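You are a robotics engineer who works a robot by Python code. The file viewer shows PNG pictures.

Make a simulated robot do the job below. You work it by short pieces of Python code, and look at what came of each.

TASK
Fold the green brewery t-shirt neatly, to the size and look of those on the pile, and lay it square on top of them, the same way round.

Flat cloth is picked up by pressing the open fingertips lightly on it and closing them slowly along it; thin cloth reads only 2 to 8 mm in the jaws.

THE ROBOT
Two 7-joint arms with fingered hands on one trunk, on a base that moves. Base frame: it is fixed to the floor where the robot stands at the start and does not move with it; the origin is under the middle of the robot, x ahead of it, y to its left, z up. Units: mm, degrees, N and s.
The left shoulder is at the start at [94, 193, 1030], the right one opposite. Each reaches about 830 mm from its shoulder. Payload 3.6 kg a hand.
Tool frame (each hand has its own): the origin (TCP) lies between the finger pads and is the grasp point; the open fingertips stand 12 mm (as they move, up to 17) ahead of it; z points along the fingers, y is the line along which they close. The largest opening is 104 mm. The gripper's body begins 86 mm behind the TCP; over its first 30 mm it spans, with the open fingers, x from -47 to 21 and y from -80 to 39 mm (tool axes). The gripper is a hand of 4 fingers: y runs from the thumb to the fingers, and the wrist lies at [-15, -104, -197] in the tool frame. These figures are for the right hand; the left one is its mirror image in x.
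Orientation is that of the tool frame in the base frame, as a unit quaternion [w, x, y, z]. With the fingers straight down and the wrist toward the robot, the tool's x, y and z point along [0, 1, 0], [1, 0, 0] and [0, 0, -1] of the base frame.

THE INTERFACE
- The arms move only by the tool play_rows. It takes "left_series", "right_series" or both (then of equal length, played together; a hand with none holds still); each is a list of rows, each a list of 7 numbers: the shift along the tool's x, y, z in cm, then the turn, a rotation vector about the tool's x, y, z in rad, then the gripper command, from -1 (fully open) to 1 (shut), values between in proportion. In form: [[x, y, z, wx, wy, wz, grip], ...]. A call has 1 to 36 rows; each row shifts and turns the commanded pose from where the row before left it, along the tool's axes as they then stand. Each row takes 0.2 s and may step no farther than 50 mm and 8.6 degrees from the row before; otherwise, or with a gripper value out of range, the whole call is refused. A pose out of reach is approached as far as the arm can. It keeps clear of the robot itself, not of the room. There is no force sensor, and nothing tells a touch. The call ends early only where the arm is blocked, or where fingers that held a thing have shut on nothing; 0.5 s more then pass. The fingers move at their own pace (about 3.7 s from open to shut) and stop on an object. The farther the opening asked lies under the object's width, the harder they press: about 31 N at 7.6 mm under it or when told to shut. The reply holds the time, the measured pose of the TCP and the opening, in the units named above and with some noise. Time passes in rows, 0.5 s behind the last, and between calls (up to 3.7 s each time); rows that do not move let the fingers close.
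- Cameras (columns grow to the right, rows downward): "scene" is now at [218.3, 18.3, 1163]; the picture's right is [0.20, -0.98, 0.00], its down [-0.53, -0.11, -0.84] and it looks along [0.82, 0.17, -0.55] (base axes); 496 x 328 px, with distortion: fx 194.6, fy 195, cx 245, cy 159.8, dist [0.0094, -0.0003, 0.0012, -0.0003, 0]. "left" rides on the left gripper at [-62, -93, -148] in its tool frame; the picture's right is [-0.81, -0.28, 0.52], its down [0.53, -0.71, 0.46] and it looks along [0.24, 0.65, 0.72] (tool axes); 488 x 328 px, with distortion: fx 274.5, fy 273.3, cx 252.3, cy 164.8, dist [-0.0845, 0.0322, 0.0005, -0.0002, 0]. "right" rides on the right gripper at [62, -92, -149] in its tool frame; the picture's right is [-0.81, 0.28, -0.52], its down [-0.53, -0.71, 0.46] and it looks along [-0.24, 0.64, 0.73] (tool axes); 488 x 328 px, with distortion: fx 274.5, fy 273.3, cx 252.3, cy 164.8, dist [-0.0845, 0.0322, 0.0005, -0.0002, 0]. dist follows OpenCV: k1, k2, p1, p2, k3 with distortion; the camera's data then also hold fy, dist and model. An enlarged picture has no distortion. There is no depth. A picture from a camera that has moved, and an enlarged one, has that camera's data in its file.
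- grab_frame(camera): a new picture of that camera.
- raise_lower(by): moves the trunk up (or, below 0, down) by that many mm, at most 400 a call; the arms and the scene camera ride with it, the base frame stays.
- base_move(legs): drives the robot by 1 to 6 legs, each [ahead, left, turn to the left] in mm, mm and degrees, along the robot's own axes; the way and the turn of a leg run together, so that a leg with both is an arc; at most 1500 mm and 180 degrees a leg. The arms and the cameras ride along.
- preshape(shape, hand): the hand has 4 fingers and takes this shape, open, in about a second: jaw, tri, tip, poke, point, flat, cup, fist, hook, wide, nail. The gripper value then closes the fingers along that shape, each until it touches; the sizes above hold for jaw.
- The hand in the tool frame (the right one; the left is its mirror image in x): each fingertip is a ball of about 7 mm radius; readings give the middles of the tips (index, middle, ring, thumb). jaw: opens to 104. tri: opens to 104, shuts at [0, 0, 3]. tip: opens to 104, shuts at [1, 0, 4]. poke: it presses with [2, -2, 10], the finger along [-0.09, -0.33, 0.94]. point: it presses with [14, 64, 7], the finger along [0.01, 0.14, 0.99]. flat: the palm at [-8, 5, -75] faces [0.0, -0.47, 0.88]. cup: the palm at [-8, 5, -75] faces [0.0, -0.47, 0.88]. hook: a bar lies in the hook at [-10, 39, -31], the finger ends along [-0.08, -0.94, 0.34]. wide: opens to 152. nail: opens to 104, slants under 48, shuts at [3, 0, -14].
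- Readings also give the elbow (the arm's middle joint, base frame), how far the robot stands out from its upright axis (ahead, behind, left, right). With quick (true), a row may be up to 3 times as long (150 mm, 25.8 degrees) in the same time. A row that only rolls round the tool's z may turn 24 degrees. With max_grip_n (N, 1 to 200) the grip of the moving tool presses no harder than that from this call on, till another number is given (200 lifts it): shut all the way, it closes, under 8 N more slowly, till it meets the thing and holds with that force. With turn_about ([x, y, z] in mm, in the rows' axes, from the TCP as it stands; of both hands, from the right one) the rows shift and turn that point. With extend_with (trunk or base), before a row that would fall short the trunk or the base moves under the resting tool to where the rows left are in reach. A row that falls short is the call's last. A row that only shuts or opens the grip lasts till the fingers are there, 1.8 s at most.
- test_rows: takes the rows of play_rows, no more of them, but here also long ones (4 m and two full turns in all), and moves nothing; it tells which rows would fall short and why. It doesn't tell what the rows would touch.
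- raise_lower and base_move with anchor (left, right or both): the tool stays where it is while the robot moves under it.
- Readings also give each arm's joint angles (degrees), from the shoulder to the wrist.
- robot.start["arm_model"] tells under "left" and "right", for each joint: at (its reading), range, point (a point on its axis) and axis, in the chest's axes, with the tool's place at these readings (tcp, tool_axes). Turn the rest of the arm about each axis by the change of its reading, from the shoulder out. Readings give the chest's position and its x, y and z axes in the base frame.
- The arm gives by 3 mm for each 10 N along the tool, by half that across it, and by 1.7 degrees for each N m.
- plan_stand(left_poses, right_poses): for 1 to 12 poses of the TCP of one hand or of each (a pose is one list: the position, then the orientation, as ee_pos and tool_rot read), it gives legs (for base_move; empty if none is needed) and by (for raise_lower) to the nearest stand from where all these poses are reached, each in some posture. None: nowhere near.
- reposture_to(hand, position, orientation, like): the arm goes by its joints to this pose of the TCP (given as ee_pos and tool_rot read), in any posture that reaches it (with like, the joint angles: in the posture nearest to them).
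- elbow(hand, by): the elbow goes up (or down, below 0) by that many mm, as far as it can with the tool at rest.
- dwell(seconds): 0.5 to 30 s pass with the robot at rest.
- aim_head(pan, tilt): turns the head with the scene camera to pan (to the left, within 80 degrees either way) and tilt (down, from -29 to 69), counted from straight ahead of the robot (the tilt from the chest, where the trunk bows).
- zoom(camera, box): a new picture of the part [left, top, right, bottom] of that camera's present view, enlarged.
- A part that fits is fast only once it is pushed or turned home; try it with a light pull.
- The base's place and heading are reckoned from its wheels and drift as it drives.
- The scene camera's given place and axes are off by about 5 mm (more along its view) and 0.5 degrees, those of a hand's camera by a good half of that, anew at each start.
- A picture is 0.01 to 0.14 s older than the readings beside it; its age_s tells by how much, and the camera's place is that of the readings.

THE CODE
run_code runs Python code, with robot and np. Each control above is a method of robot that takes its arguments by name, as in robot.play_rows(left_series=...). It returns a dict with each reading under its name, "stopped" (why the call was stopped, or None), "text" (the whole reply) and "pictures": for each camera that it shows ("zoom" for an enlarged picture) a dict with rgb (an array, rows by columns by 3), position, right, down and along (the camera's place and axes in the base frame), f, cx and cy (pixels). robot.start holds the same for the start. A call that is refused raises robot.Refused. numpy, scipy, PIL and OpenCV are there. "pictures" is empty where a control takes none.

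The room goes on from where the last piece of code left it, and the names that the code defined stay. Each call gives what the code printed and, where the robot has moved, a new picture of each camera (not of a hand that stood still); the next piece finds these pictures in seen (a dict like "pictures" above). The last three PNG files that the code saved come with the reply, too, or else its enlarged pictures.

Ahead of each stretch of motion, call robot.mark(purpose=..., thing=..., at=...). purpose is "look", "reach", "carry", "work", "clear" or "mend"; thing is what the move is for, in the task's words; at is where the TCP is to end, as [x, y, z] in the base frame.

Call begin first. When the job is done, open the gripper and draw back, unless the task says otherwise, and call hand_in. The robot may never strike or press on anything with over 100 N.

Request:
begin()

```text
The code runs in /workdir/runs/start0.
clock: 0.0
left_ee_pos: [478.9, 103.4, 1044.1]
left_tool_rot: [0.0, 0.706, 0.708, -0.001]
left_finger_gap: 103.7
left_shape: jaw
left_fingertips: [[-5.7, 58.3, 3.1], [10.8, 59.2, 4.0], [27.5, 60.2, 0.3], [0.3, -58.9, 2.5]]
left_joint angles: [152.5, 43.0, -77.1, 118.2, 85.6, -98.5, 74.1]
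left_elbow: [314.0, 385.0, 1145.0]
right_ee_pos: [439.9, -284.3, 1110.2]
right_tool_rot: [0.0, 0.706, 0.708, 0.001]
right_finger_gap: 103.7
right_shape: jaw
right_fingertips: [[6.0, 58.8, 3.2], [-10.9, 58.4, 4.2], [-27.9, 59.5, -0.4], [0.2, -59.3, 2.3]]
right_joint angles: [41.7, 123.3, 29.9, 112.5, 114.2, -74.1, 36.5]
right_elbow: [102.0, -445.0, 1215.0]
trunk travel left (down, up): [-258.0, 278.0]
robot x, y, heading: [3.4, 0.7, -0.1]
stands out: [560.0, 290.0, 450.0, 520.0]
chest position: [78.3, -0.0, 1042.2]
chest axes: [[0.8054, 0.0, -0.5927], [0.0, 1.0, 0.0], [0.5927, 0.0, 0.8054]]
head pan, tilt: [11.4, 33.0]
at 0 s; pictures: scene, right, left
```

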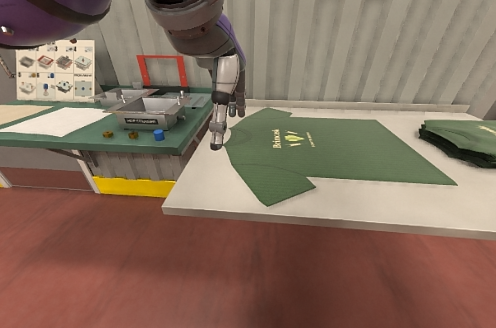

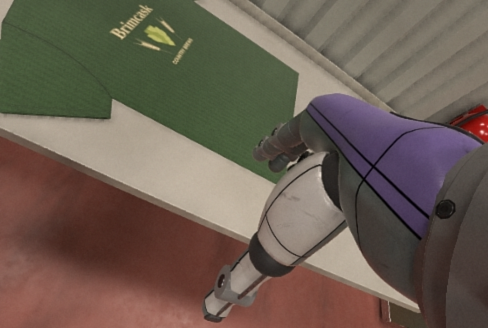

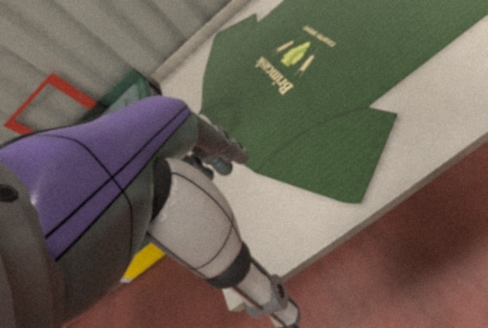

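```python
import json
s=robot.start
for k,v in s.items():
    if k not in('pictures','text'): print(k, v)
for k,p in s['pictures'].items():
    print(k,{a:b for a,b in p.items() if a!='rgb'})
r=robot.zoom(camera='scene',box=[196,80,496,260])
print(r['text'])
r2=robot.zoom(camera='scene',box=[396,100,496,180])
```

```text
stopped None
clock 0.0
left_ee_pos [478.9, 103.4, 1044.1]
left_tool_rot [0.0, 0.706, 0.708, -0.001]
left_finger_gap 103.7
left_shape jaw
left_fingertips [[-5.7, 58.3, 3.1], [10.8, 59.2, 4.0], [27.5, 60.2, 0.3], [0.3, -58.9, 2.5]]
left_joint angles [152.5, 43.0, -77.1, 118.2, 85.6, -98.5, 74.1]
left_elbow [314.0, 385.0, 1145.0]
right_ee_pos [439.9, -284.3, 1110.2]
right_tool_rot [0.0, 0.706, 0.708, 0.001]
right_finger_gap 103.7
right_shape jaw
right_fingertips [[6.0, 58.8, 3.2], [-10.9, 58.4, 4.2], [-27.9, 59.5, -0.4], [0.2, -59.3, 2.3]]
right_joint angles [41.7, 123.3, 29.9, 112.5, 114.2, -74.1, 36.5]
right_elbow [102.0, -445.0, 1215.0]
trunk travel left (down, up) [-258.0, 278.0]
robot x, y, heading [3.4, 0.7, -0.1]
stands out [560.0, 290.0, 450.0, 520.0]
chest position [78.3, -0.0, 1042.2]
chest axes [[0.8054, 0.0, -0.5927], [0.0, 1.0, 0.0], [0.5927, 0.0, 0.8054]]
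head pan, tilt [11.4, 33.0]
arm_model {'left': {'at': [152.48, 43.01, -77.14, 118.23, 85.58, -98.47, 74.1], 'range': [[-66.0, 170.0], [-23.0, 147.0], [-147.0, 147.0], [2.0, 144.0], [-164.0, 164.0], [-115.0, 115.0], [-172.0, 172.0]], 'point': [[20.0, 124.6, 0.0], [20.0, 192.6, 0.0], [51.6, 256.5, 60.7], [128.6, 384.7, 222.5], [133.0, 304.7, 276.7], [120.7, 118.5, 336.2], [173.3, 118.5, 320.3]], 'axis': [[0.0, -1.0, 0.0], [-0.8868, 0.0, 0.4621], [-0.3379, -0.6822, -0.6485], [0.9348, -0.1628, -0.3158], [0.063, 0.9507, -0.3036], [-0.2766, -0.2757, -0.9206], [-0.9577, 0.0004, 0.2876]], 'slides': [False, False, False, False, False, False, False], 'tcp': [321.6, 103.4, 239.0], 'tool_axes': [[-0.0001, 1.0, -0.0019], [0.8061, 0.0012, 0.5918], [0.5918, -0.0014, -0.8061]]}, 'right': {'at': [41.69, 123.3, 29.9, 112.5, 114.22, -74.1, 36.48], 'range': [[-66.0, 170.0], [-23.0, 147.0], [-147.0, 147.0], [2.0, 144.0], [-164.0, 164.0], [-115.0, 115.0], [-172.0, 172.0]], 'point': [[20.0, -124.6, 0.0], [20.0, -192.6, 0.0], [-14.2, -270.8, 38.4], [-83.1, -445.4, 153.8], [-44.5, -412.1, 235.9], [49.9, -299.9, 365.8], [102.6, -299.8, 350.1]], 'axis': [[0.0, -1.0, 0.0], [-0.7467, 0.0, -0.6651], [-0.3652, -0.8358, 0.41], [-0.8542, 0.4759, 0.2094], [0.4817, 0.5727, 0.6633], [0.1719, -0.804, 0.5693], [0.9584, 0.0028, -0.2854]], 'slides': [False, False, False, False, False, False, False], 'tcp': [251.0, -284.3, 269.1], 'tool_axes': [[-0.0027, 1.0, 0.0007], [0.8047, 0.0018, 0.5936], [0.5936, 0.0022, -0.8047]]}}
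scene {'position': array([ 218.3,   18.3, 1163. ]), 'right': array([ 0.1981, -0.9802,  0.    ]), 'down': array([-0.5343, -0.108 , -0.8384]), 'along': array([ 0.8217,  0.1661, -0.5451]), 'f': 194.6, 'cx': 245.0, 'cy': 159.8, 'fy': 195.0, 'dist': array([ 0.0094, -0.0003,  0.0012, -0.0003,  0.    ]), 'model': 'radial', 'age_s': 0.047}
right {'position': array([ 348.1, -222.6, 1258.3]), 'right': array([ 0.2774, -0.8102,  0.5163]), 'down': array([-0.712 , -0.5342, -0.4557]), 'along': array([ 0.645 , -0.2411, -0.7251]), 'f': 274.5, 'cx': 252.3, 'cy': 164.8, 'fy': 273.3, 'dist': array([-0.0845,  0.0322,  0.0005, -0.0002,  0.    ]), 'model': 'radial', 'age_s': 0.037}
left {'position': array([ 386.2,   40.9, 1192.4]), 'right': array([-0.2746, -0.8124, -0.5145]), 'down': array([-0.7156,  0.5301, -0.4549]), 'along': array([ 0.6423,  0.2433, -0.7268]), 'f': 274.5, 'cx': 252.3, 'cy': 164.8, 'fy': 273.3, 'dist': array([-0.0845,  0.0322,  0.0005, -0.0002,  0.    ]), 'model': 'radial', 'age_s': 0.014}
1.67 times; it has an f, cx and cy of its own
at 0 s; pictures: 002_zoom.png, 003_zoom.png
```

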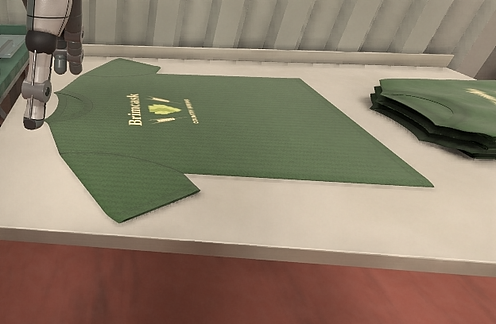

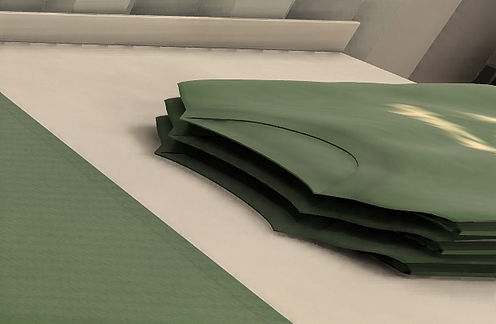

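```python
import cv2
from PIL import Image
from scipy.spatial.transform import Rotation as Rot
np.set_printoptions(precision=1,suppress=True,linewidth=160)
def K_(p): return np.array([[p['f'],0,p['cx']],[0,p.get('fy',p['f']),p['cy']],[0,0,1.]])
def D_(p): return np.array(p.get('dist',np.zeros(5)),float)
def ray(p,u,v):
    n=cv2.undistortPoints(np.array([[[u,v]]],float),K_(p),D_(p))[0,0]
    d=n[0]*np.array(p['right'])+n[1]*np.array(p['down'])+np.array(p['along'])
    return np.array(p['position'],float),d/np.linalg.norm(d)
def onz(p,u,v,z):
    o,d=ray(p,u,v); return o+d*(z-o[2])/d[2]
def proj(p,P):
    P=np.atleast_2d(np.array(P,float))-p['position']
    c=np.stack([P@p['right'],P@p['down'],P@p['along']],1)
    uv,_=cv2.projectPoints(c.reshape(-1,1,3),np.zeros(3),np.zeros(3),K_(p),D_(p))
    return uv.reshape(-1,2)
def tri(obs):
    A=np.zeros((3,3));b=np.zeros(3)
    for p,u,v in obs:
        o,d=ray(p,u,v);M=np.eye(3)-np.outer(d,d);A+=M;b+=M@o
    X=np.linalg.solve(A,b)
    return X,[np.linalg.norm(proj(p,X)[0]-[u,v]) for p,u,v in obs]
def save(p,name,sc=2):
    a=p['rgb'] if isinstance(p,dict) else p
    Image.fromarray(np.asarray(a).astype(np.uint8)).resize((int(a.shape[1]*sc),int(a.shape[0]*sc)),Image.LANCZOS).save(name)
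P0=dict(robot.start['pictures'])
Z0=r['pictures']['zoom'];Z0b=r2['pictures']['zoom']
save(P0['right'],'a.png');save(P0['left'],'b.png')
robot.mark(purpose='look',thing='pile of folded t-shirts',at=[440,-284,1110])
r=robot.aim_head(pan=-30,tilt=33)
print(r['text'])
```

```text
clock: 1.5
left_ee_pos: [478.9, 103.4, 1044.1]
left_tool_rot: [0.0, 0.706, 0.708, -0.001]
left_finger_gap: 103.7
left_shape: jaw
left_fingertips: [[-5.7, 58.3, 3.1], [10.8, 59.2, 4.0], [27.5, 60.2, 0.3], [0.3, -58.9, 2.5]]
left_joint angles: [152.5, 43.0, -77.1, 118.2, 85.6, -98.5, 74.1]
left_elbow: [314.0, 385.0, 1145.0]
right_ee_pos: [439.9, -284.3, 1110.2]
right_tool_rot: [0.0, 0.706, 0.708, 0.001]
right_finger_gap: 103.7
right_shape: jaw
right_fingertips: [[6.0, 58.8, 3.2], [-10.9, 58.4, 4.2], [-27.9, 59.5, -0.4], [0.2, -59.3, 2.3]]
right_joint angles: [41.7, 123.3, 29.9, 112.5, 114.2, -74.1, 36.5]
right_elbow: [102.0, -445.0, 1215.0]
trunk travel left (down, up): [-258.0, 278.0]
robot x, y, heading: [3.4, 0.7, -0.1]
stands out: [560.0, 290.0, 450.0, 520.0]
chest position: [78.3, -0.0, 1042.2]
chest axes: [[0.8054, 0.0, -0.5927], [0.0, 1.0, 0.0], [0.5927, 0.0, 0.8054]]
head pan, tilt: [-30.0, 33.0]
at 1 s; pictures: scene, a.png, b.png
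```

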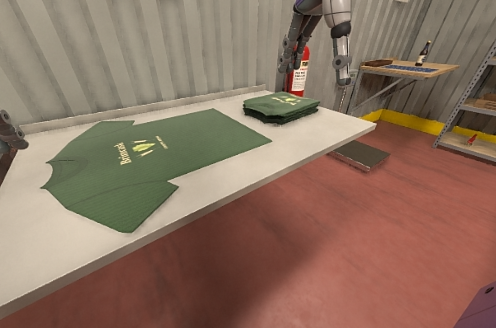

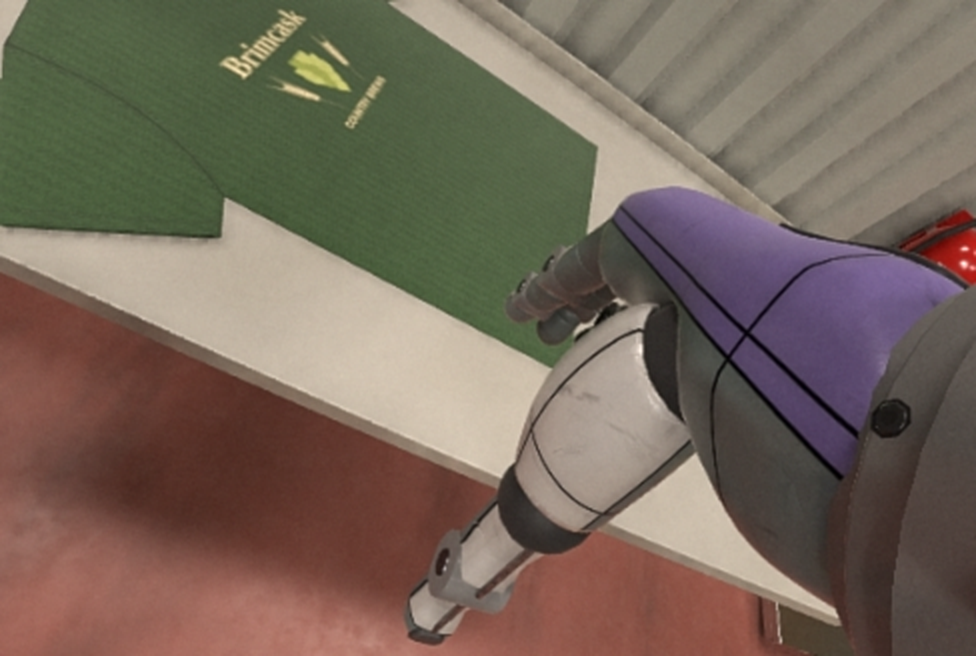

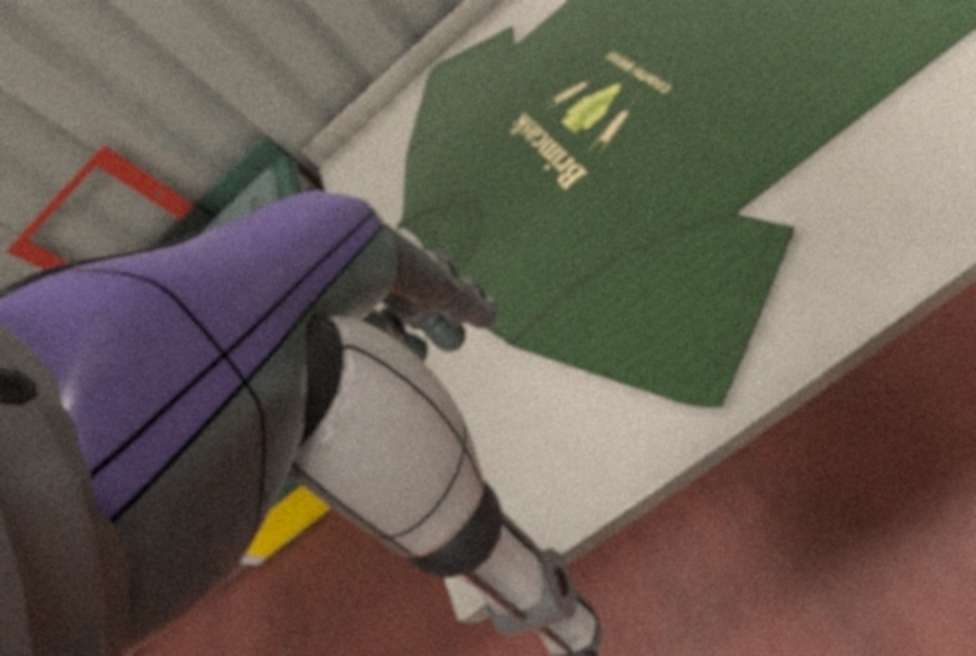

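```python
P1=seen['scene']
Z1=robot.zoom(camera='scene',box=[236,76,326,136])['pictures']['zoom']
Z2=robot.zoom(camera='scene',box=[30,90,280,255])['pictures']['zoom']
save(Z1,'a.png');save(Z2,'b.png')
print({a:b for a,b in P1.items() if a!='rgb'})
for nm,obs in {'armpit':[(P0['right'],112.5,99),(P0['left'],369.5,107),(P0['scene'],306,177.5),(P1,167.5,181)],
 'cuff_low':[(P0['right'],110,118),(P0['left'],397,114),(P0['scene'],316,187),(P1,179.5,187)],
 'cuff_up':[(P0['left'],361.5,203),(P0['scene'],268,206.5),(P1,132,233)],
 'hemfar':[(P0['right'],298.5,73.5),(P0['scene'],375.5,119.5),(P1,213,109)]}.items():
    print(nm,*tri(obs))
```

```text
{'position': array([ 207.8,  -45.9, 1162.9]), 'right': array([-0.5, -0.9,  0. ]), 'down': array([-0.5,  0.3, -0.8]), 'along': array([ 0.7, -0.4, -0.5]), 'f': 194.6, 'cx': 245.0, 'cy': 159.8, 'fy': 195.0, 'dist': array([ 0., -0.,  0., -0.,  0.]), 'model': 'radial', 'age_s': 0.021}
armpit [690.4 -65.3 811.2] [np.float64(0.9240127725120205), np.float64(3.6277515923289236), np.float64(0.6321357360616909), np.float64(2.0604234447932215)]
cuff_low [648.5 -88.  812.9] [np.float64(1.356059442472426), np.float64(4.12357739649022), np.float64(1.1553388762415828), np.float64(2.216422215944659)]
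cuff_up [551.2  32.  813.2] [np.float64(3.95497747233958), np.float64(1.4665389956006298), np.float64(1.804394295740427)]
hemfar [1172.2 -400.9  828.5] [np.float64(1.2156047917693624), np.float64(0.30974183856915044), np.float64(1.044350933626289)]
at 1 s; pictures: a.png, b.png
```

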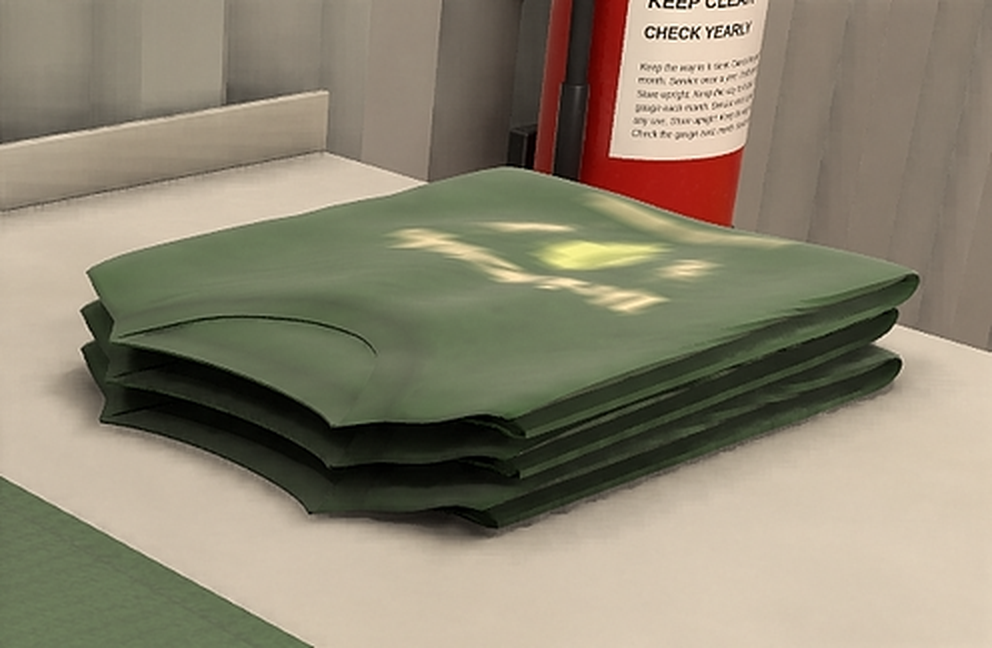

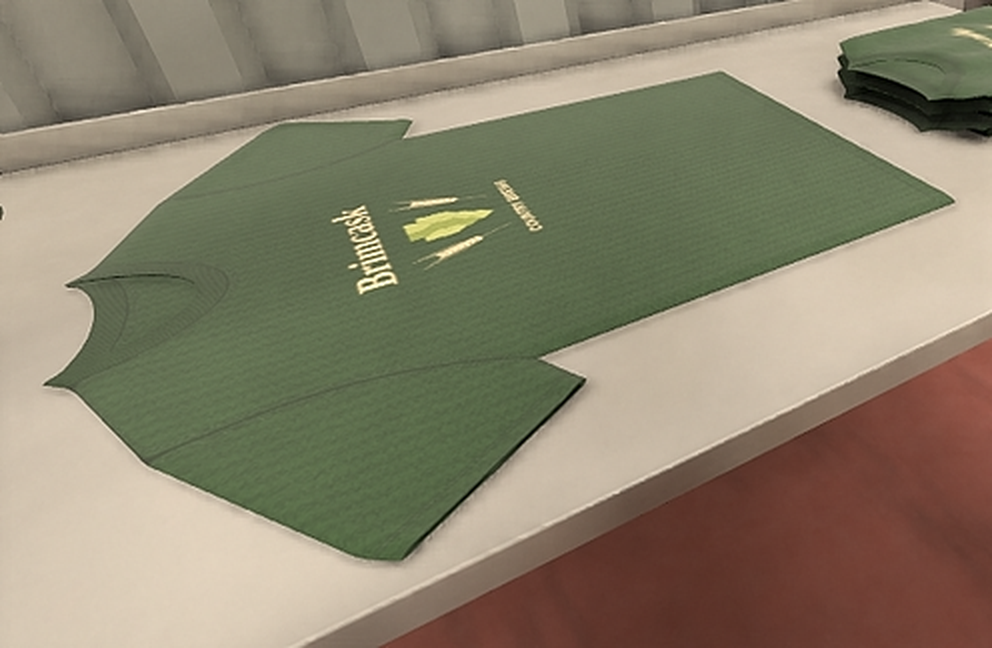

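```python
np.set_printoptions(precision=3,suppress=True,linewidth=160)
def ortho(p,z,xr=(400,1400),yr=(-1100,400),s=1.0,grid=100):
    xs=np.arange(xr[1],xr[0],-1/s);ys=np.arange(yr[1],yr[0],-1/s)
    Y,X=np.meshgrid(ys,xs)
    P=np.stack([X,Y,np.full_like(X,z,dtype=float)],-1).reshape(-1,3)-p['position']
    c=np.stack([P@p['right'],P@p['down'],P@p['along']],1)
    a=c[:,0]/c[:,2];b=c[:,1]/c[:,2];k=D_(p);r2=a*a+b*b
    f=1+k[0]*r2+k[1]*r2*r2+k[4]*r2**3
    a2=a*f+2*k[2]*a*b+k[3]*(r2+2*a*a);b2=b*f+k[2]*(r2+2*b*b)+2*k[3]*a*b
    u=a2*p['f']+p['cx'];v=b2*p.get('fy',p['f'])+p['cy']
    u[c[:,2]<=0]=-10
    im=cv2.remap(np.ascontiguousarray(p['rgb']).astype(np.uint8),u.reshape(X.shape).astype(np.float32),v.reshape(X.shape).astype(np.float32),cv2.INTER_CUBIC)
    if grid:
        ov=im.copy()
        for x in range(int(np.ceil(xr[0]/grid))*grid,int(xr[1])+1,grid):
            rr=int((xr[1]-x)*s);cv2.line(ov,(0,rr),(im.shape[1],rr),(255,255,0),1);cv2.putText(im,str(x),(2,rr-2),0,0.4,(255,0,0),1);cv2.putText(ov,str(x),(2,rr-2),0,0.4,(255,0,0),1)
        for y in range(int(np.ceil(yr[0]/grid))*grid,int(yr[1])+1,grid):
            cc=int((yr[1]-y)*s);cv2.line(ov,(cc,0),(cc,im.shape[0]),(255,255,0),1);cv2.putText(im,str(y),(cc+2,12),0,0.4,(255,0,0),1);cv2.putText(ov,str(y),(cc+2,12),0,0.4,(255,0,0),1)
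        im=cv2.addWeighted(im,0.7,ov,0.3,0)
    return im
save(ortho(P1,812,s=0.8),'a.png',1)
save(ortho(Z2,812,s=0.8),'b.png',1)
save(np.vstack([ortho(P0['right'],812,s=0.6),ortho(P0['left'],812,s=0.6)]),'c.png',1)
```

```text
at 1 s; pictures: a.png, b.png, c.png
```

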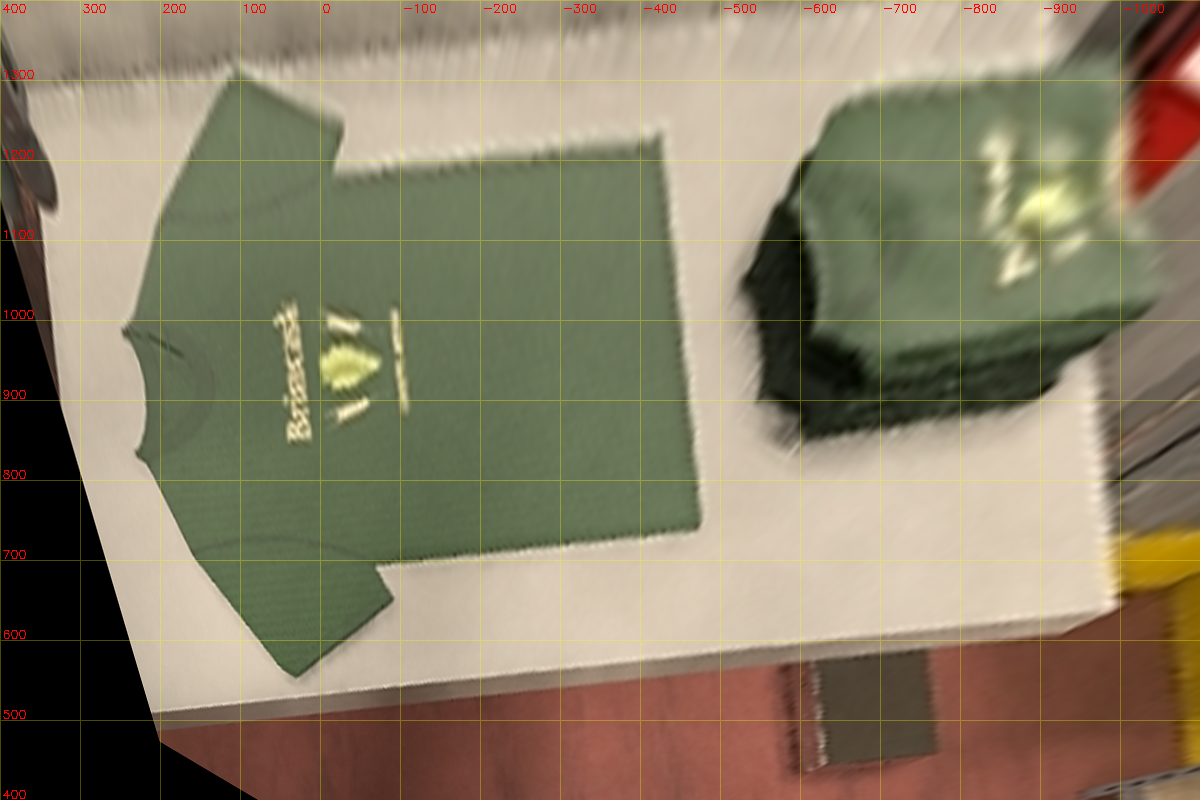

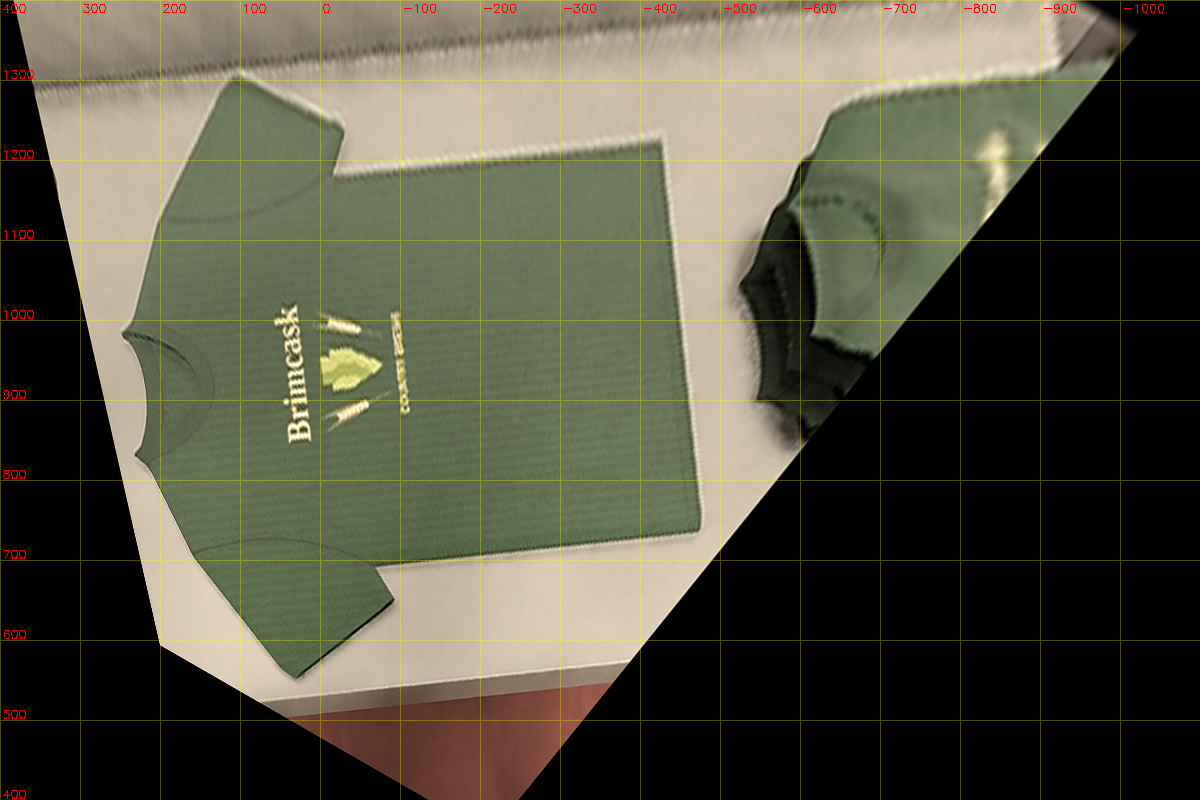

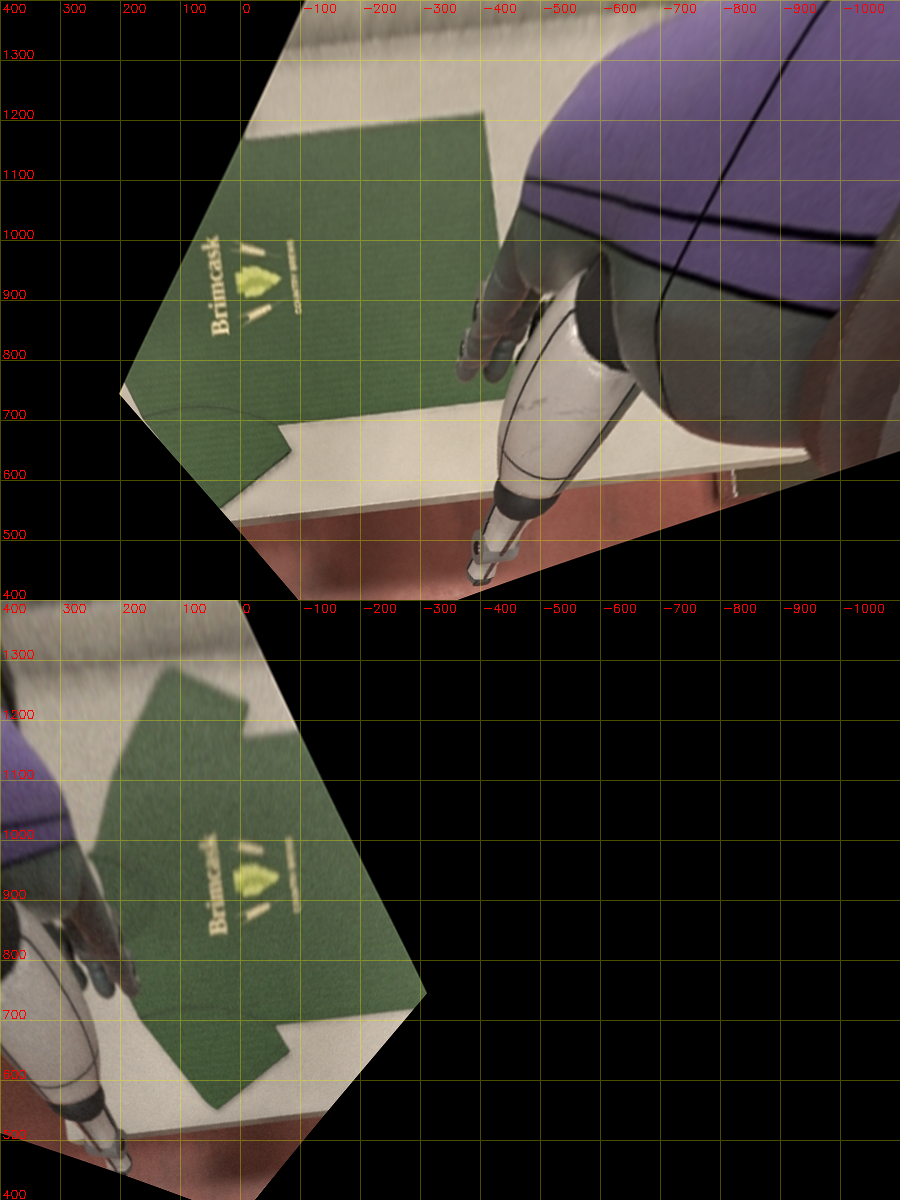

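```python
ZR=robot.zoom(camera='right',box=[80,0,230,100])['pictures']['zoom']
ZL=robot.zoom(camera='left',box=[220,10,370,110])['pictures']['zoom']
ZS=robot.zoom(camera='scene',box=[100,128,190,188])['pictures']['zoom']
def g(p,z): 
    a=ortho(p,z,xr=(820,1060),yr=(-140,100),s=2,grid=0).astype(np.float32)[...,0]
    a=cv2.GaussianBlur(a,(0,0),3);return a-np.median(a)
for z in (808,812,816,820,824,828):
    a,b,c=g(ZR,z),g(ZL,z),g(ZS,z)
    def off(a,b):
        m=cv2.matchTemplate(a,b[40:-40,40:-40],cv2.TM_CCOEFF_NORMED);i=np.unravel_index(m.argmax(),m.shape);return (-(i[0]-40)/2,-(i[1]-40)/2,round(float(m.max()),2))
    print(z,'R-L',off(a,b),'R-S',off(a,c),'L-S',off(b,c))
save(np.hstack([ortho(Z1,z,xr=(750,1250),yr=(-1000,-450),s=1.1,grid=50) for z in (818,862)]),'a.png',1)
```

```text
808 R-L (np.float64(-1.5), np.float64(-1.5), 0.99) R-S (np.float64(-10.0), np.float64(9.5), 0.95) L-S (np.float64(-8.5), np.float64(11.0), 0.98)
812 R-L (np.float64(-1.0), np.float64(-3.5), 0.99) R-S (np.float64(-7.0), np.float64(8.0), 0.95) L-S (np.float64(-6.0), np.float64(11.5), 0.98)
816 R-L (np.float64(-0.5), np.float64(-6.0), 0.99) R-S (np.float64(-4.0), np.float64(6.5), 0.95) L-S (np.float64(-3.5), np.float64(12.5), 0.98)
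820 R-L (np.float64(0.0), np.float64(-8.5), 0.98) R-S (np.float64(-0.5), np.float64(4.5), 0.95) L-S (np.float64(-1.0), np.float64(13.5), 0.98)
824 R-L (np.float64(0.5), np.float64(-11.0), 0.98) R-S (np.float64(2.5), np.float64(3.0), 0.94) L-S (np.float64(1.5), np.float64(14.0), 0.98)
828 R-L (np.float64(1.0), np.float64(-13.5), 0.97) R-S (np.float64(5.5), np.float64(1.5), 0.92) L-S (np.float64(4.5), np.float64(15.0), 0.98)
at 1 s; pictures: a.png
```

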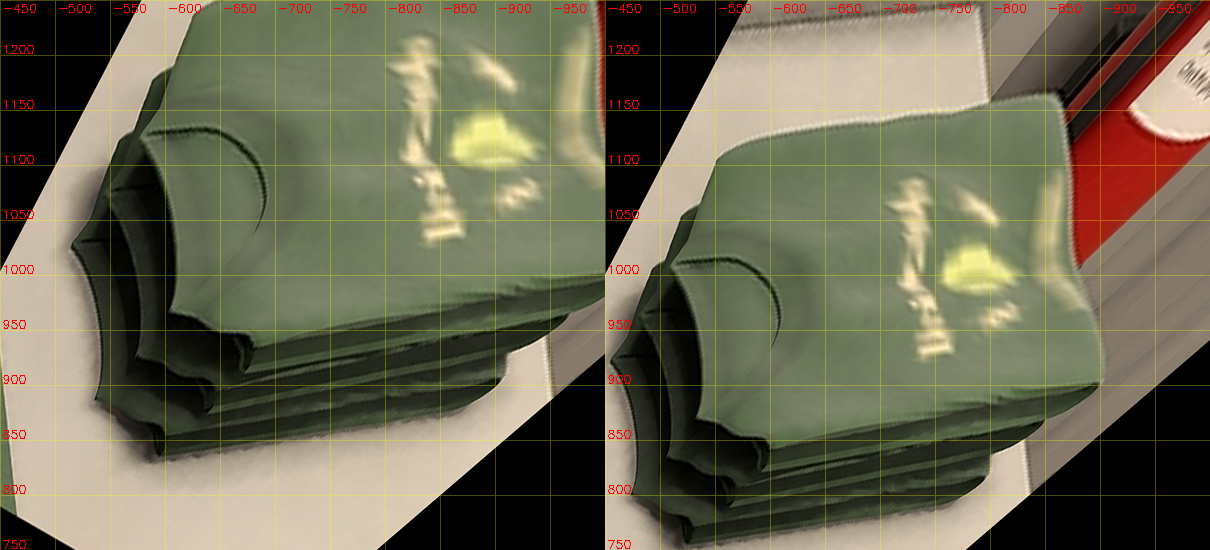

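```python
# more enlarged pictures for corner points
Za=robot.zoom(camera='scene',box=[30,140,190,245])['pictures']['zoom']
Zb=robot.zoom(camera='scene',box=[170,95,290,175])['pictures']['zoom']
Zc=robot.zoom(camera='scene',box=[35,105,155,185])['pictures']['zoom']
HR=robot.grab_frame(camera='right')['pictures']['right'];HL=robot.grab_frame(camera='left')['pictures']['left']
def green(im):
    a=im.astype(np.float32);return (a[...,1]-a[...,0])/(a.sum(-1)+10)
def outline(p,z,xr=(480,1400),yr=(-520,320)):
    im=ortho(p,z,xr,yr,1,0);m=(cv2.GaussianBlur(green(im),(0,0),1.5)>0.02).astype(np.uint8)
    m=cv2.morphologyEx(m,cv2.MORPH_OPEN,np.ones((3,3)))
    c=max(cv2.findContours(m,cv2.RETR_EXTERNAL,cv2.CHAIN_APPROX_NONE)[0],key=cv2.contourArea)
    ap=cv2.approxPolyDP(c,5,True)[:,0]
    return np.stack([xr[1]-ap[:,1],yr[1]-ap[:,0]],1)
for nm,p in (('S',Z2),('S0',Z0),('R',HR),('L',HL)):
    print(nm,outline(p,807).tolist())
AM=robot.start['arm_model']
def fk(h,q):
    m=AM[h];R=np.eye(3);t=np.zeros(3);pts=[]
    for i in range(7):
        ax=np.array(m['axis'][i]);ax=ax/np.linalg.norm(ax);pt=np.array(m['point'][i])
        pts.append(R@pt+t)
        Ri=Rot.from_rotvec(ax*np.radians(q[i]-m['at'][i])).as_matrix()
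        t=R@(pt-Ri@pt)+t;R=R@Ri
    return R@np.array(m['tcp'])+t,R@np.array(m['tool_axes']).T,np.array(pts)
p,Rm,pts=fk('left',AM['left']['at']);print(np.linalg.norm(pts[3]-pts[1]),np.linalg.norm(pts[5]-pts[3]),np.linalg.norm(pts[6]-pts[5]),Rm.T@(pts[5]-p),Rm.T@(pts[6]-p))
```

```text
S [[1309, 113], [1122, 206], [1002, 231], [993, 246], [962, 228], [919, 219], [879, 219], [839, 232], [826, 216], [704, 155], [567, 46], [560, 27], [652, -89], [696, -68], [701, -72], [748, -478], [1230, -427], [1187, -22], [1193, -12], [1244, -26], [1258, -20], [1309, 88]]
S0 [[1306, 114], [1132, 203], [1010, 231], [997, 242], [948, 223], [910, 218], [843, 230], [830, 217], [711, 158], [575, 52], [564, 29], [656, -87], [697, -67], [705, -72], [749, -476], [769, -479], [1229, -426], [1186, -15], [1248, -23], [1259, -15], [1286, 55], [1311, 102]]
R [[1210, -403], [1210, -345], [1171, -24], [1181, 2], [773, 198], [668, 138], [557, 41], [651, -80], [692, -60], [698, -64], [744, -443], [786, -458], [801, -456], [779, -445], [766, -428], [767, -416], [788, -405], [766, -379], [769, -366], [784, -359], [849, -371], [881, -391], [926, -395], [953, -421], [987, -439], [1005, -430]]
L [[1291, 113], [1274, 137], [1198, 168], [1188, 180], [1137, 202], [1123, 199], [1120, 210], [987, 241], [979, 252], [950, 235], [911, 228], [875, 201], [829, 195], [810, 179], [749, 171], [737, 182], [575, 65], [555, 37], [648, -78], [690, -60], [698, -65], [724, -294], [752, -316], [1189, -103], [1174, -3], [1243, -2], [1255, 28], [1249, 39], [1267, 54]]
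313.372972669948 289.57303051216627 54.950614191289986 [  14.935 -104.404 -197.267] [  14.96   -71.413 -153.321]
at 1 s; pictures: 011_zoom.png, 012_zoom.png, 013_zoom.png
```

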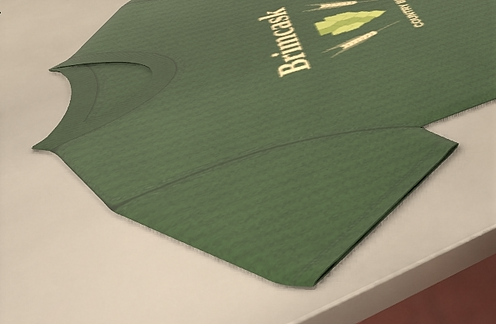

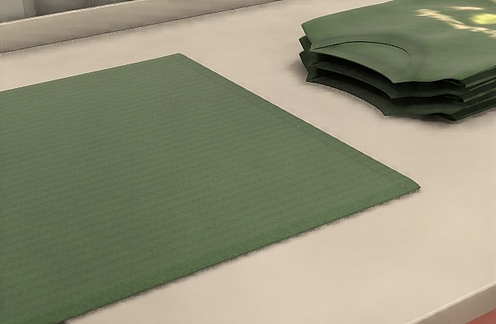

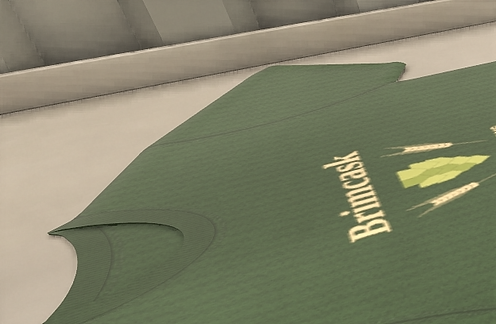

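```python
from scipy.optimize import least_squares
def feat(p,z,c,w,s=2):
    im=ortho(p,z,(c[0]-w,c[0]+w),(c[1]-w,c[1]+w),s,0).astype(np.float32)
    return cv2.GaussianBlur(im[...,0],(0,0),3)
def match(pa,pb,c,z=807,w=25,sr=35):
    a=feat(pa,z,c,w);b=feat(pb,z,c,w+sr)
    m=cv2.matchTemplate(b,a,cv2.TM_CCOEFF_NORMED);i=np.unravel_index(m.argmax(),m.shape)
    return np.array([c[0]+sr-i[0]/2,c[1]+sr-i[1]/2,z]),m.max()
pts_={'cufflow':((652,-87),'RL',22),'armpit':((696,-68),'RL',22),'cuffup':((562,30),'L',25),'sh':((704,155),'',25),'armfar':((1187,-15),'L',25),'hemfar':((1230,-427),'R',30),'B':((860,28),'RL',30),'k':((1010,42),'RL',30),'hop':((945,-45),'RL',40),'cb':((890,-105),'RL',25)}
obs=[]
for n,(c,cs,w) in pts_.items():
    if not cs: continue
    o=[('scene',Z2,proj(Z2,[*c,807])[0])]
    for nm,p in (('scene',Z0),)+((('right',HR),) if 'R' in cs else ())+((('left',HL),) if 'L' in cs else ()):
        X,sc=match(Z2,p,c,w=w);print(n,nm,X[:2]-c,round(float(sc),2),end=' | ')
        if sc>0.85:o.append((nm,p,proj(p,X)[0]))
    print();obs.append((np.array(c,float),o))
CAL={'scene':np.zeros(6),'left':np.zeros(6),'right':np.zeros(6)}
def cal(p,nm,c=None):
    c=CAL[nm] if c is None else c
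    A=np.stack([p['right'],p['down'],p['along']],1)
    B=A@Rot.from_rotvec(np.radians(c[:3])).as_matrix()
    q=dict(p);q['right'],q['down'],q['along']=B.T;q['position']=p['position']+A@c[3:];return q
def res(x):
    cs={'scene':x[:6],'left':x[6:12],'right':x[12:18]};z=x[18];R_=[]
    for i,(c,o) in enumerate(obs):
        for nm,p,uv in o:
            R_+=list((onz(cal(p,nm,cs[nm]),*uv,z)[:2]-x[19+2*i:21+2*i])/(np.array([3,2.]) if c[0]>1100 else 1.3))
    R_+=list(x[:6]/[.35,.35,.35,3,3,5])+list(x[6:12]/[.2,.2,.2,2,2,3])+list(x[12:18]/[.2,.2,.2,2,2,3])
    return np.array(R_)
x0=np.r_[np.zeros(18),807,np.concatenate([c for c,o in obs])]
so=least_squares(res,x0,loss='soft_l1');x=so.x
print(x[:6],x[6:12],x[12:18],x[18],np.sqrt(np.linalg.inv(so.jac.T@so.jac)[18,18]),np.abs(so.fun).max())
CAL={'scene':x[:6],'left':x[6:12],'right':x[12:18]};ZT=x[18]
print(outline(cal(Z2,'scene'),ZT).tolist())
```

```text
cufflow scene [3.5 1.5] 0.99 | cufflow right [-2.5  9.5] 0.99 | cufflow left [-2.5 10. ] 0.98 | 
armpit scene [3.5 1.5] 1.0 | armpit right [-3.  9.] 0.99 | armpit left [-3. 10.] 0.99 | 
cuffup scene [4.5 1. ] 1.0 | cuffup left [-2.5  8.5] 0.99 | 
armfar scene [1.5 1.5] 0.99 | armfar left [-12.   13.5] 0.96 | 
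hemfar scene [1.5 2. ] 1.0 | hemfar right [-17.  24.] 0.99 | 
B scene [3. 1.] 0.99 | B right [-10.   9.] 0.95 | B left [-9.   9.5] 0.9 | 
k scene [3. 1.] 0.96 | k right [-14.    9.5] 0.92 | k left [-10.   10.5] 0.89 | 
hop scene [3. 1.] 0.99 | hop right [-11.5  11.5] 0.98 | hop left [-8. 11.] 0.96 | 
cb scene [3. 1.] 0.97 | cb right [-10.  12.] 0.97 | cb left [-7.5 11. ] 0.95 | 
[-0.275 -0.352 -0.284 -5.277  1.87  -0.314] [-0.071  0.01  -0.004  0.07  -0.211  0.34 ] [-0.004  0.079  0.083  0.489  0.79  -3.175] 806.3260435932011 4.808938583663921 1.7590376827780345
[[1108, 216], [992, 240], [982, 255], [950, 236], [912, 228], [868, 228], [831, 240], [818, 224], [701, 165], [564, 54], [557, 35], [649, -80], [690, -59], [697, -62], [745, -463], [1216, -407], [1173, -7], [1186, 0], [1225, -12], [1241, -8], [1291, 101], [1295, 120]]
at 1 s; pictures: none, as the robot has not moved
```

```python
TH=np.radians(6.6);E1=np.array([np.cos(TH),np.sin(TH),0]);E2=np.array([-np.sin(TH),np.cos(TH),0]);EZ=np.array([0,0,1.])
O=np.array([980.5,-435,0]);RW=np.stack([E1,E2,EZ],1)
def W(a,b,z): return O+a*E1+b*E2+z*EZ
def toW(P): return (np.array(P,float)-O)@RW
RD=np.array([[0,1,0],[1,0,0],[0,0,-1.]]).T
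def ORI(tilt=0,yaw=0,roll=0):
    # tilt>0: fingers point toward tool +y (away from the wrist); yaw about the vertical, left positive
    return RW@Rot.from_euler('z',yaw,degrees=True).as_matrix()@Rot.from_euler('x',roll,degrees=True).as_matrix()@Rot.from_euler('y',-tilt,degrees=True).as_matrix()@RD
def quat(R): q=Rot.from_matrix(R).as_quat();return [q[3],*q[:3]]
def mat(q): return Rot.from_quat([*q[1:],q[0]]).as_matrix()
def pose(p,R): return [*map(float,p),*map(float,quat(R))]
print('robot in W',toW([3.4,.7,0]),'table edge',toW(onz(cal(P1,'scene'),0,306,ZT-2)),toW(onz(cal(P1,'scene'),376,124,ZT-2)))
print('tool z at tilt30',ORI(30)[:,2])
for name,lst in {'f1':[(-140,0,0),(-60,270,0),(-260,10,25)],'f2':[(30,0,0),(-180,260,0),(30,10,-25)]}.items():
    L=[pose(W(a,625,ZT+h+10),ORI(t)) for a,h,t in lst];R_=[pose(W(a,28,ZT+h+10),ORI(t)) for a,h,t in lst]
    print(name,robot.plan_stand(left_poses=L,right_poses=R_)['text'])
```

```text
robot in W [-920.546  545.118    0.   ] table edge [-389.975  707.817  804.326] [-394.595 -507.788  804.326]
tool z at tilt30 [ 0.497  0.057 -0.866]
f1 legs: [[300.0, -150.0, 0.0]]
by: 200.0
f2 legs: [[450.0, -75.0, 0.0]]
by: 0.0
at 1 s; pictures: scene
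```

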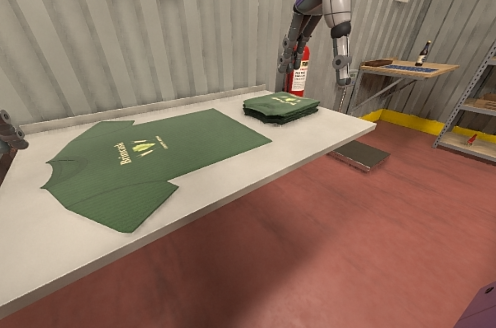

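```python
robot.mark(purpose='look',thing='green brewery t-shirt and table edge',at=[479,103,1044])
r=robot.aim_head(pan=0,tilt=56)
p=robot.grab_frame(camera='scene')['pictures']['scene'];P2=p
print({a:b for a,b in p.items() if a!='rgb'});save(p,'a.png')
for v in (250,280,300,327): print(v,[onz(p,245,v,z) for z in (0,400,800)])
```

```text
{'position': array([ 201.2,    0.1, 1129.5]), 'right': array([ 0., -1.,  0.]), 'down': array([-0.828, -0.   , -0.561]), 'along': array([ 0.561,  0.   , -0.828]), 'f': 194.6, 'cx': 245.0, 'cy': 159.8, 'fy': 195.0, 'dist': array([ 0.009, -0.   ,  0.001, -0.   ,  0.   ]), 'model': 'radial', 'age_s': 0.032}
250 [array([387.389,  -0.014,   0.   ]), array([321.452,   0.026, 400.   ]), array([255.515,   0.067, 800.   ])]
280 [array([252.488,  -0.067,   0.   ]), array([234.325,  -0.008, 400.   ]), array([216.162,   0.051, 800.   ])]
300 [array([173.328,  -0.105,   0.   ]), array([183.199,  -0.033, 400.   ]), array([193.069,   0.04 , 800.   ])]
327 [array([77.827, -0.159,  0.   ]), array([121.518,  -0.067, 400.   ]), array([165.209,   0.024, 800.   ])]
at 3 s; pictures: scene, a.png
```

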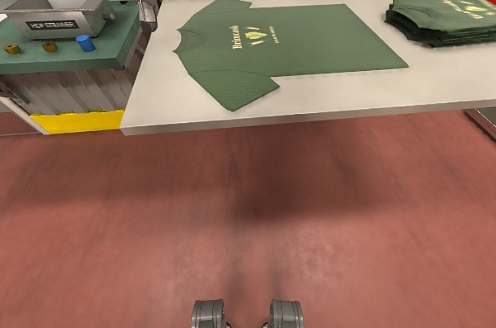

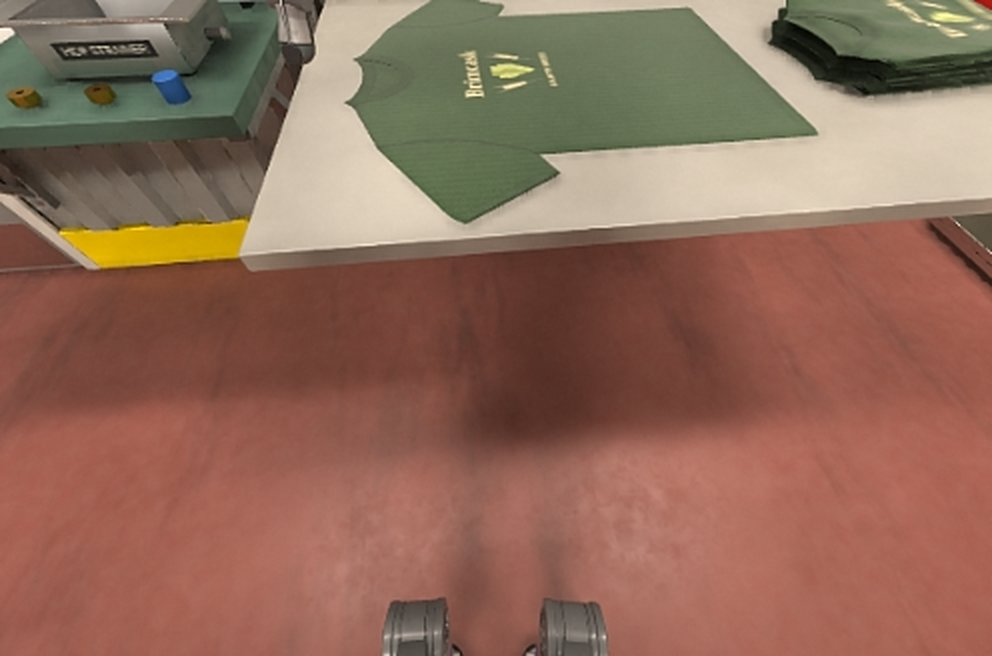

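```python
tgt=W(-660,327,0);d=tgt[:2]-[3.4,.7];h=np.radians(3.3)
leg=[float(d[0]*np.cos(h)+d[1]*np.sin(h)),float(-d[0]*np.sin(h)+d[1]*np.cos(h)),6.7]
print(tgt,leg)
robot.mark(purpose='reach',thing='green brewery t-shirt',at=[float(v) for v in W(-185,430,1044)])
r=robot.base_move(legs=[leg]);print(r['text']);LAST=r
```

```text
[ 287.29  -186.026    0.   ] [272.67010668624636, -202.75782400145243, 6.7]
clock: 5.6
left_ee_pos: [746.4, -28.9, 1044.0]
left_tool_rot: [0.0, 0.663, 0.748, -0.001]
left_finger_gap: 103.7
left_shape: jaw
left_fingertips: [[-5.7, 58.3, 3.1], [10.8, 59.2, 4.0], [27.5, 60.2, 0.3], [0.3, -58.9, 2.5]]
left_joint angles: [152.5, 43.0, -77.1, 118.2, 85.6, -98.5, 74.1]
left_elbow: [549.0, 231.0, 1145.0]
right_ee_pos: [753.9, -418.5, 1110.0]
right_tool_rot: [0.0, 0.663, 0.749, 0.001]
right_finger_gap: 103.7
right_shape: jaw
right_fingertips: [[6.0, 58.8, 3.2], [-10.9, 58.4, 4.2], [-27.9, 59.5, -0.4], [0.2, -59.3, 2.3]]
right_joint angles: [41.7, 123.3, 29.9, 112.5, 114.2, -74.1, 36.5]
right_elbow: [438.0, -619.0, 1215.0]
trunk travel left (down, up): [-258.0, 278.0]
robot x, y, heading: [283.6, -186.9, 6.7]
stands out: [560.0, 290.0, 450.0, 520.0]
chest position: [360.9, -179.4, 1042.2]
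chest axes: [[0.7996, 0.0962, -0.5928], [-0.1193, 0.9929, 0.0001], [0.5886, 0.0706, 0.8053]]
head pan, tilt: [0.0, 55.9]
at 6 s; pictures: scene, right, left
```

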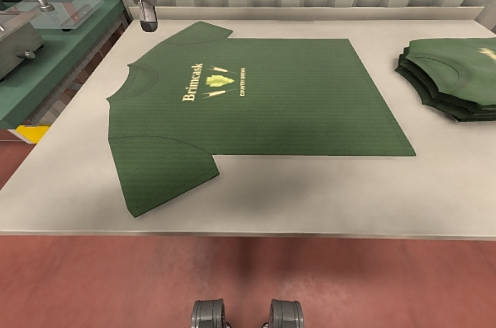

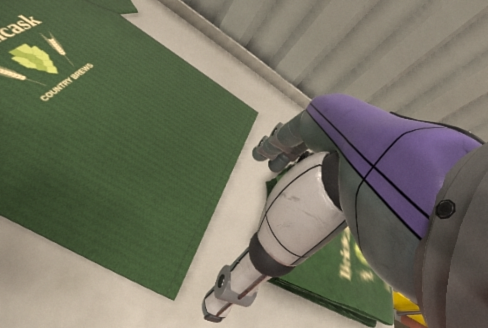

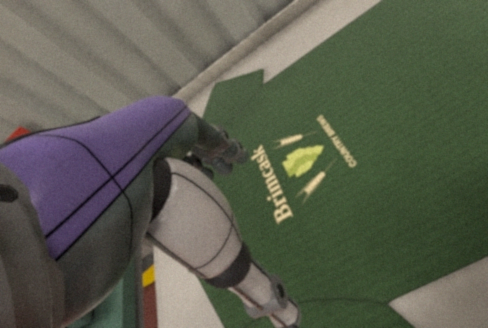

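```python
def orthoW(p,z,ar=(-420,420),br=(-520,760),s=1.0,grid=100):
    q=dict(p);q['position']=toW(p['position'])
    for k in('right','down','along'):q[k]=np.array(p[k])@RW
    return ortho(q,z,ar,br,s,grid)
def outlineW(p,z,ar=(-400,400),br=(-30,720),eps=4):
    im=orthoW(p,z,ar,br,1,0);m=(cv2.GaussianBlur(green(im),(0,0),1.5)>0.02).astype(np.uint8)
    m=cv2.morphologyEx(m,cv2.MORPH_OPEN,np.ones((3,3)))
    c=max(cv2.findContours(m,cv2.RETR_EXTERNAL,cv2.CHAIN_APPROX_NONE)[0],key=cv2.contourArea)
    ap=cv2.approxPolyDP(c,eps,True)[:,0]
    return np.stack([ar[1]-ap[:,1],br[1]-ap[:,0]],1)
S3={k:seen[k] for k in seen}
Z3=robot.zoom(camera='scene',box=[90,10,430,235])['pictures']['zoom']
Z3p=robot.zoom(camera='scene',box=[346,28,496,128])['pictures']['zoom']
Z3r=robot.zoom(camera='right',box=[230,170,440,328])['pictures']['zoom']
for nm,p in (('scene',Z3),('left',S3['left']),('right',S3['right'])):
    print(nm,outlineW(cal(p,nm),ZT).tolist())
save(orthoW(cal(S3['scene'],'scene'),ZT,s=.9),'a.png',1)
save(np.hstack([orthoW(cal(p,n),855,(-200,220),(-480,-40),1.2,50) for p,n in((Z3p,'scene'),(Z1,'scene'))]),'b.png',1)
save(Z3p,'c.png')
```

```text
scene [[379, 512], [338, 545], [211, 623], [93, 666], [85, 680], [57, 668], [3, 662], [-34, 667], [-68, 683], [-85, 668], [-208, 622], [-348, 535], [-364, 514], [-286, 389], [-277, 385], [-239, 402], [-235, 397], [-234, -6], [-211, -11], [243, -5], [245, 398], [254, 404], [296, 387], [307, 389]]
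left [[378, 514], [356, 536], [286, 580], [265, 581], [270, 591], [254, 584], [246, 592], [251, 578], [244, 579], [239, 572], [232, 576], [217, 565], [220, 556], [236, 570], [250, 567], [238, 561], [224, 538], [166, 527], [148, 510], [119, 508], [115, 502], [95, 504], [91, 516], [83, 514], [96, 537], [75, 548], [76, 559], [88, 572], [123, 584], [147, 604], [143, 609], [130, 600], [123, 603], [121, 595], [115, 598], [106, 588], [81, 592], [14, 568], [-68, 563], [-109, 554], [-143, 535], [-151, 521], [-180, 518], [-197, 508], [-225, 517], [-270, 390], [-243, 401], [-237, 396], [-236, 279], [89, 13], [253, 96], [249, 397], [264, 403], [290, 391], [307, 392], [374, 498]]
right [[328, 424], [89, 537], [78, 533], [32, 489], [61, 487], [83, 498], [87, 487], [96, 486], [95, 465], [0, 464], [-37, 432], [-28, 398], [-32, 387], [-42, 392], [-56, 415], [-234, 259], [-233, -7], [248, -4], [252, 396], [260, 403], [306, 388]]
at 6 s; pictures: a.png, b.png, c.png
```

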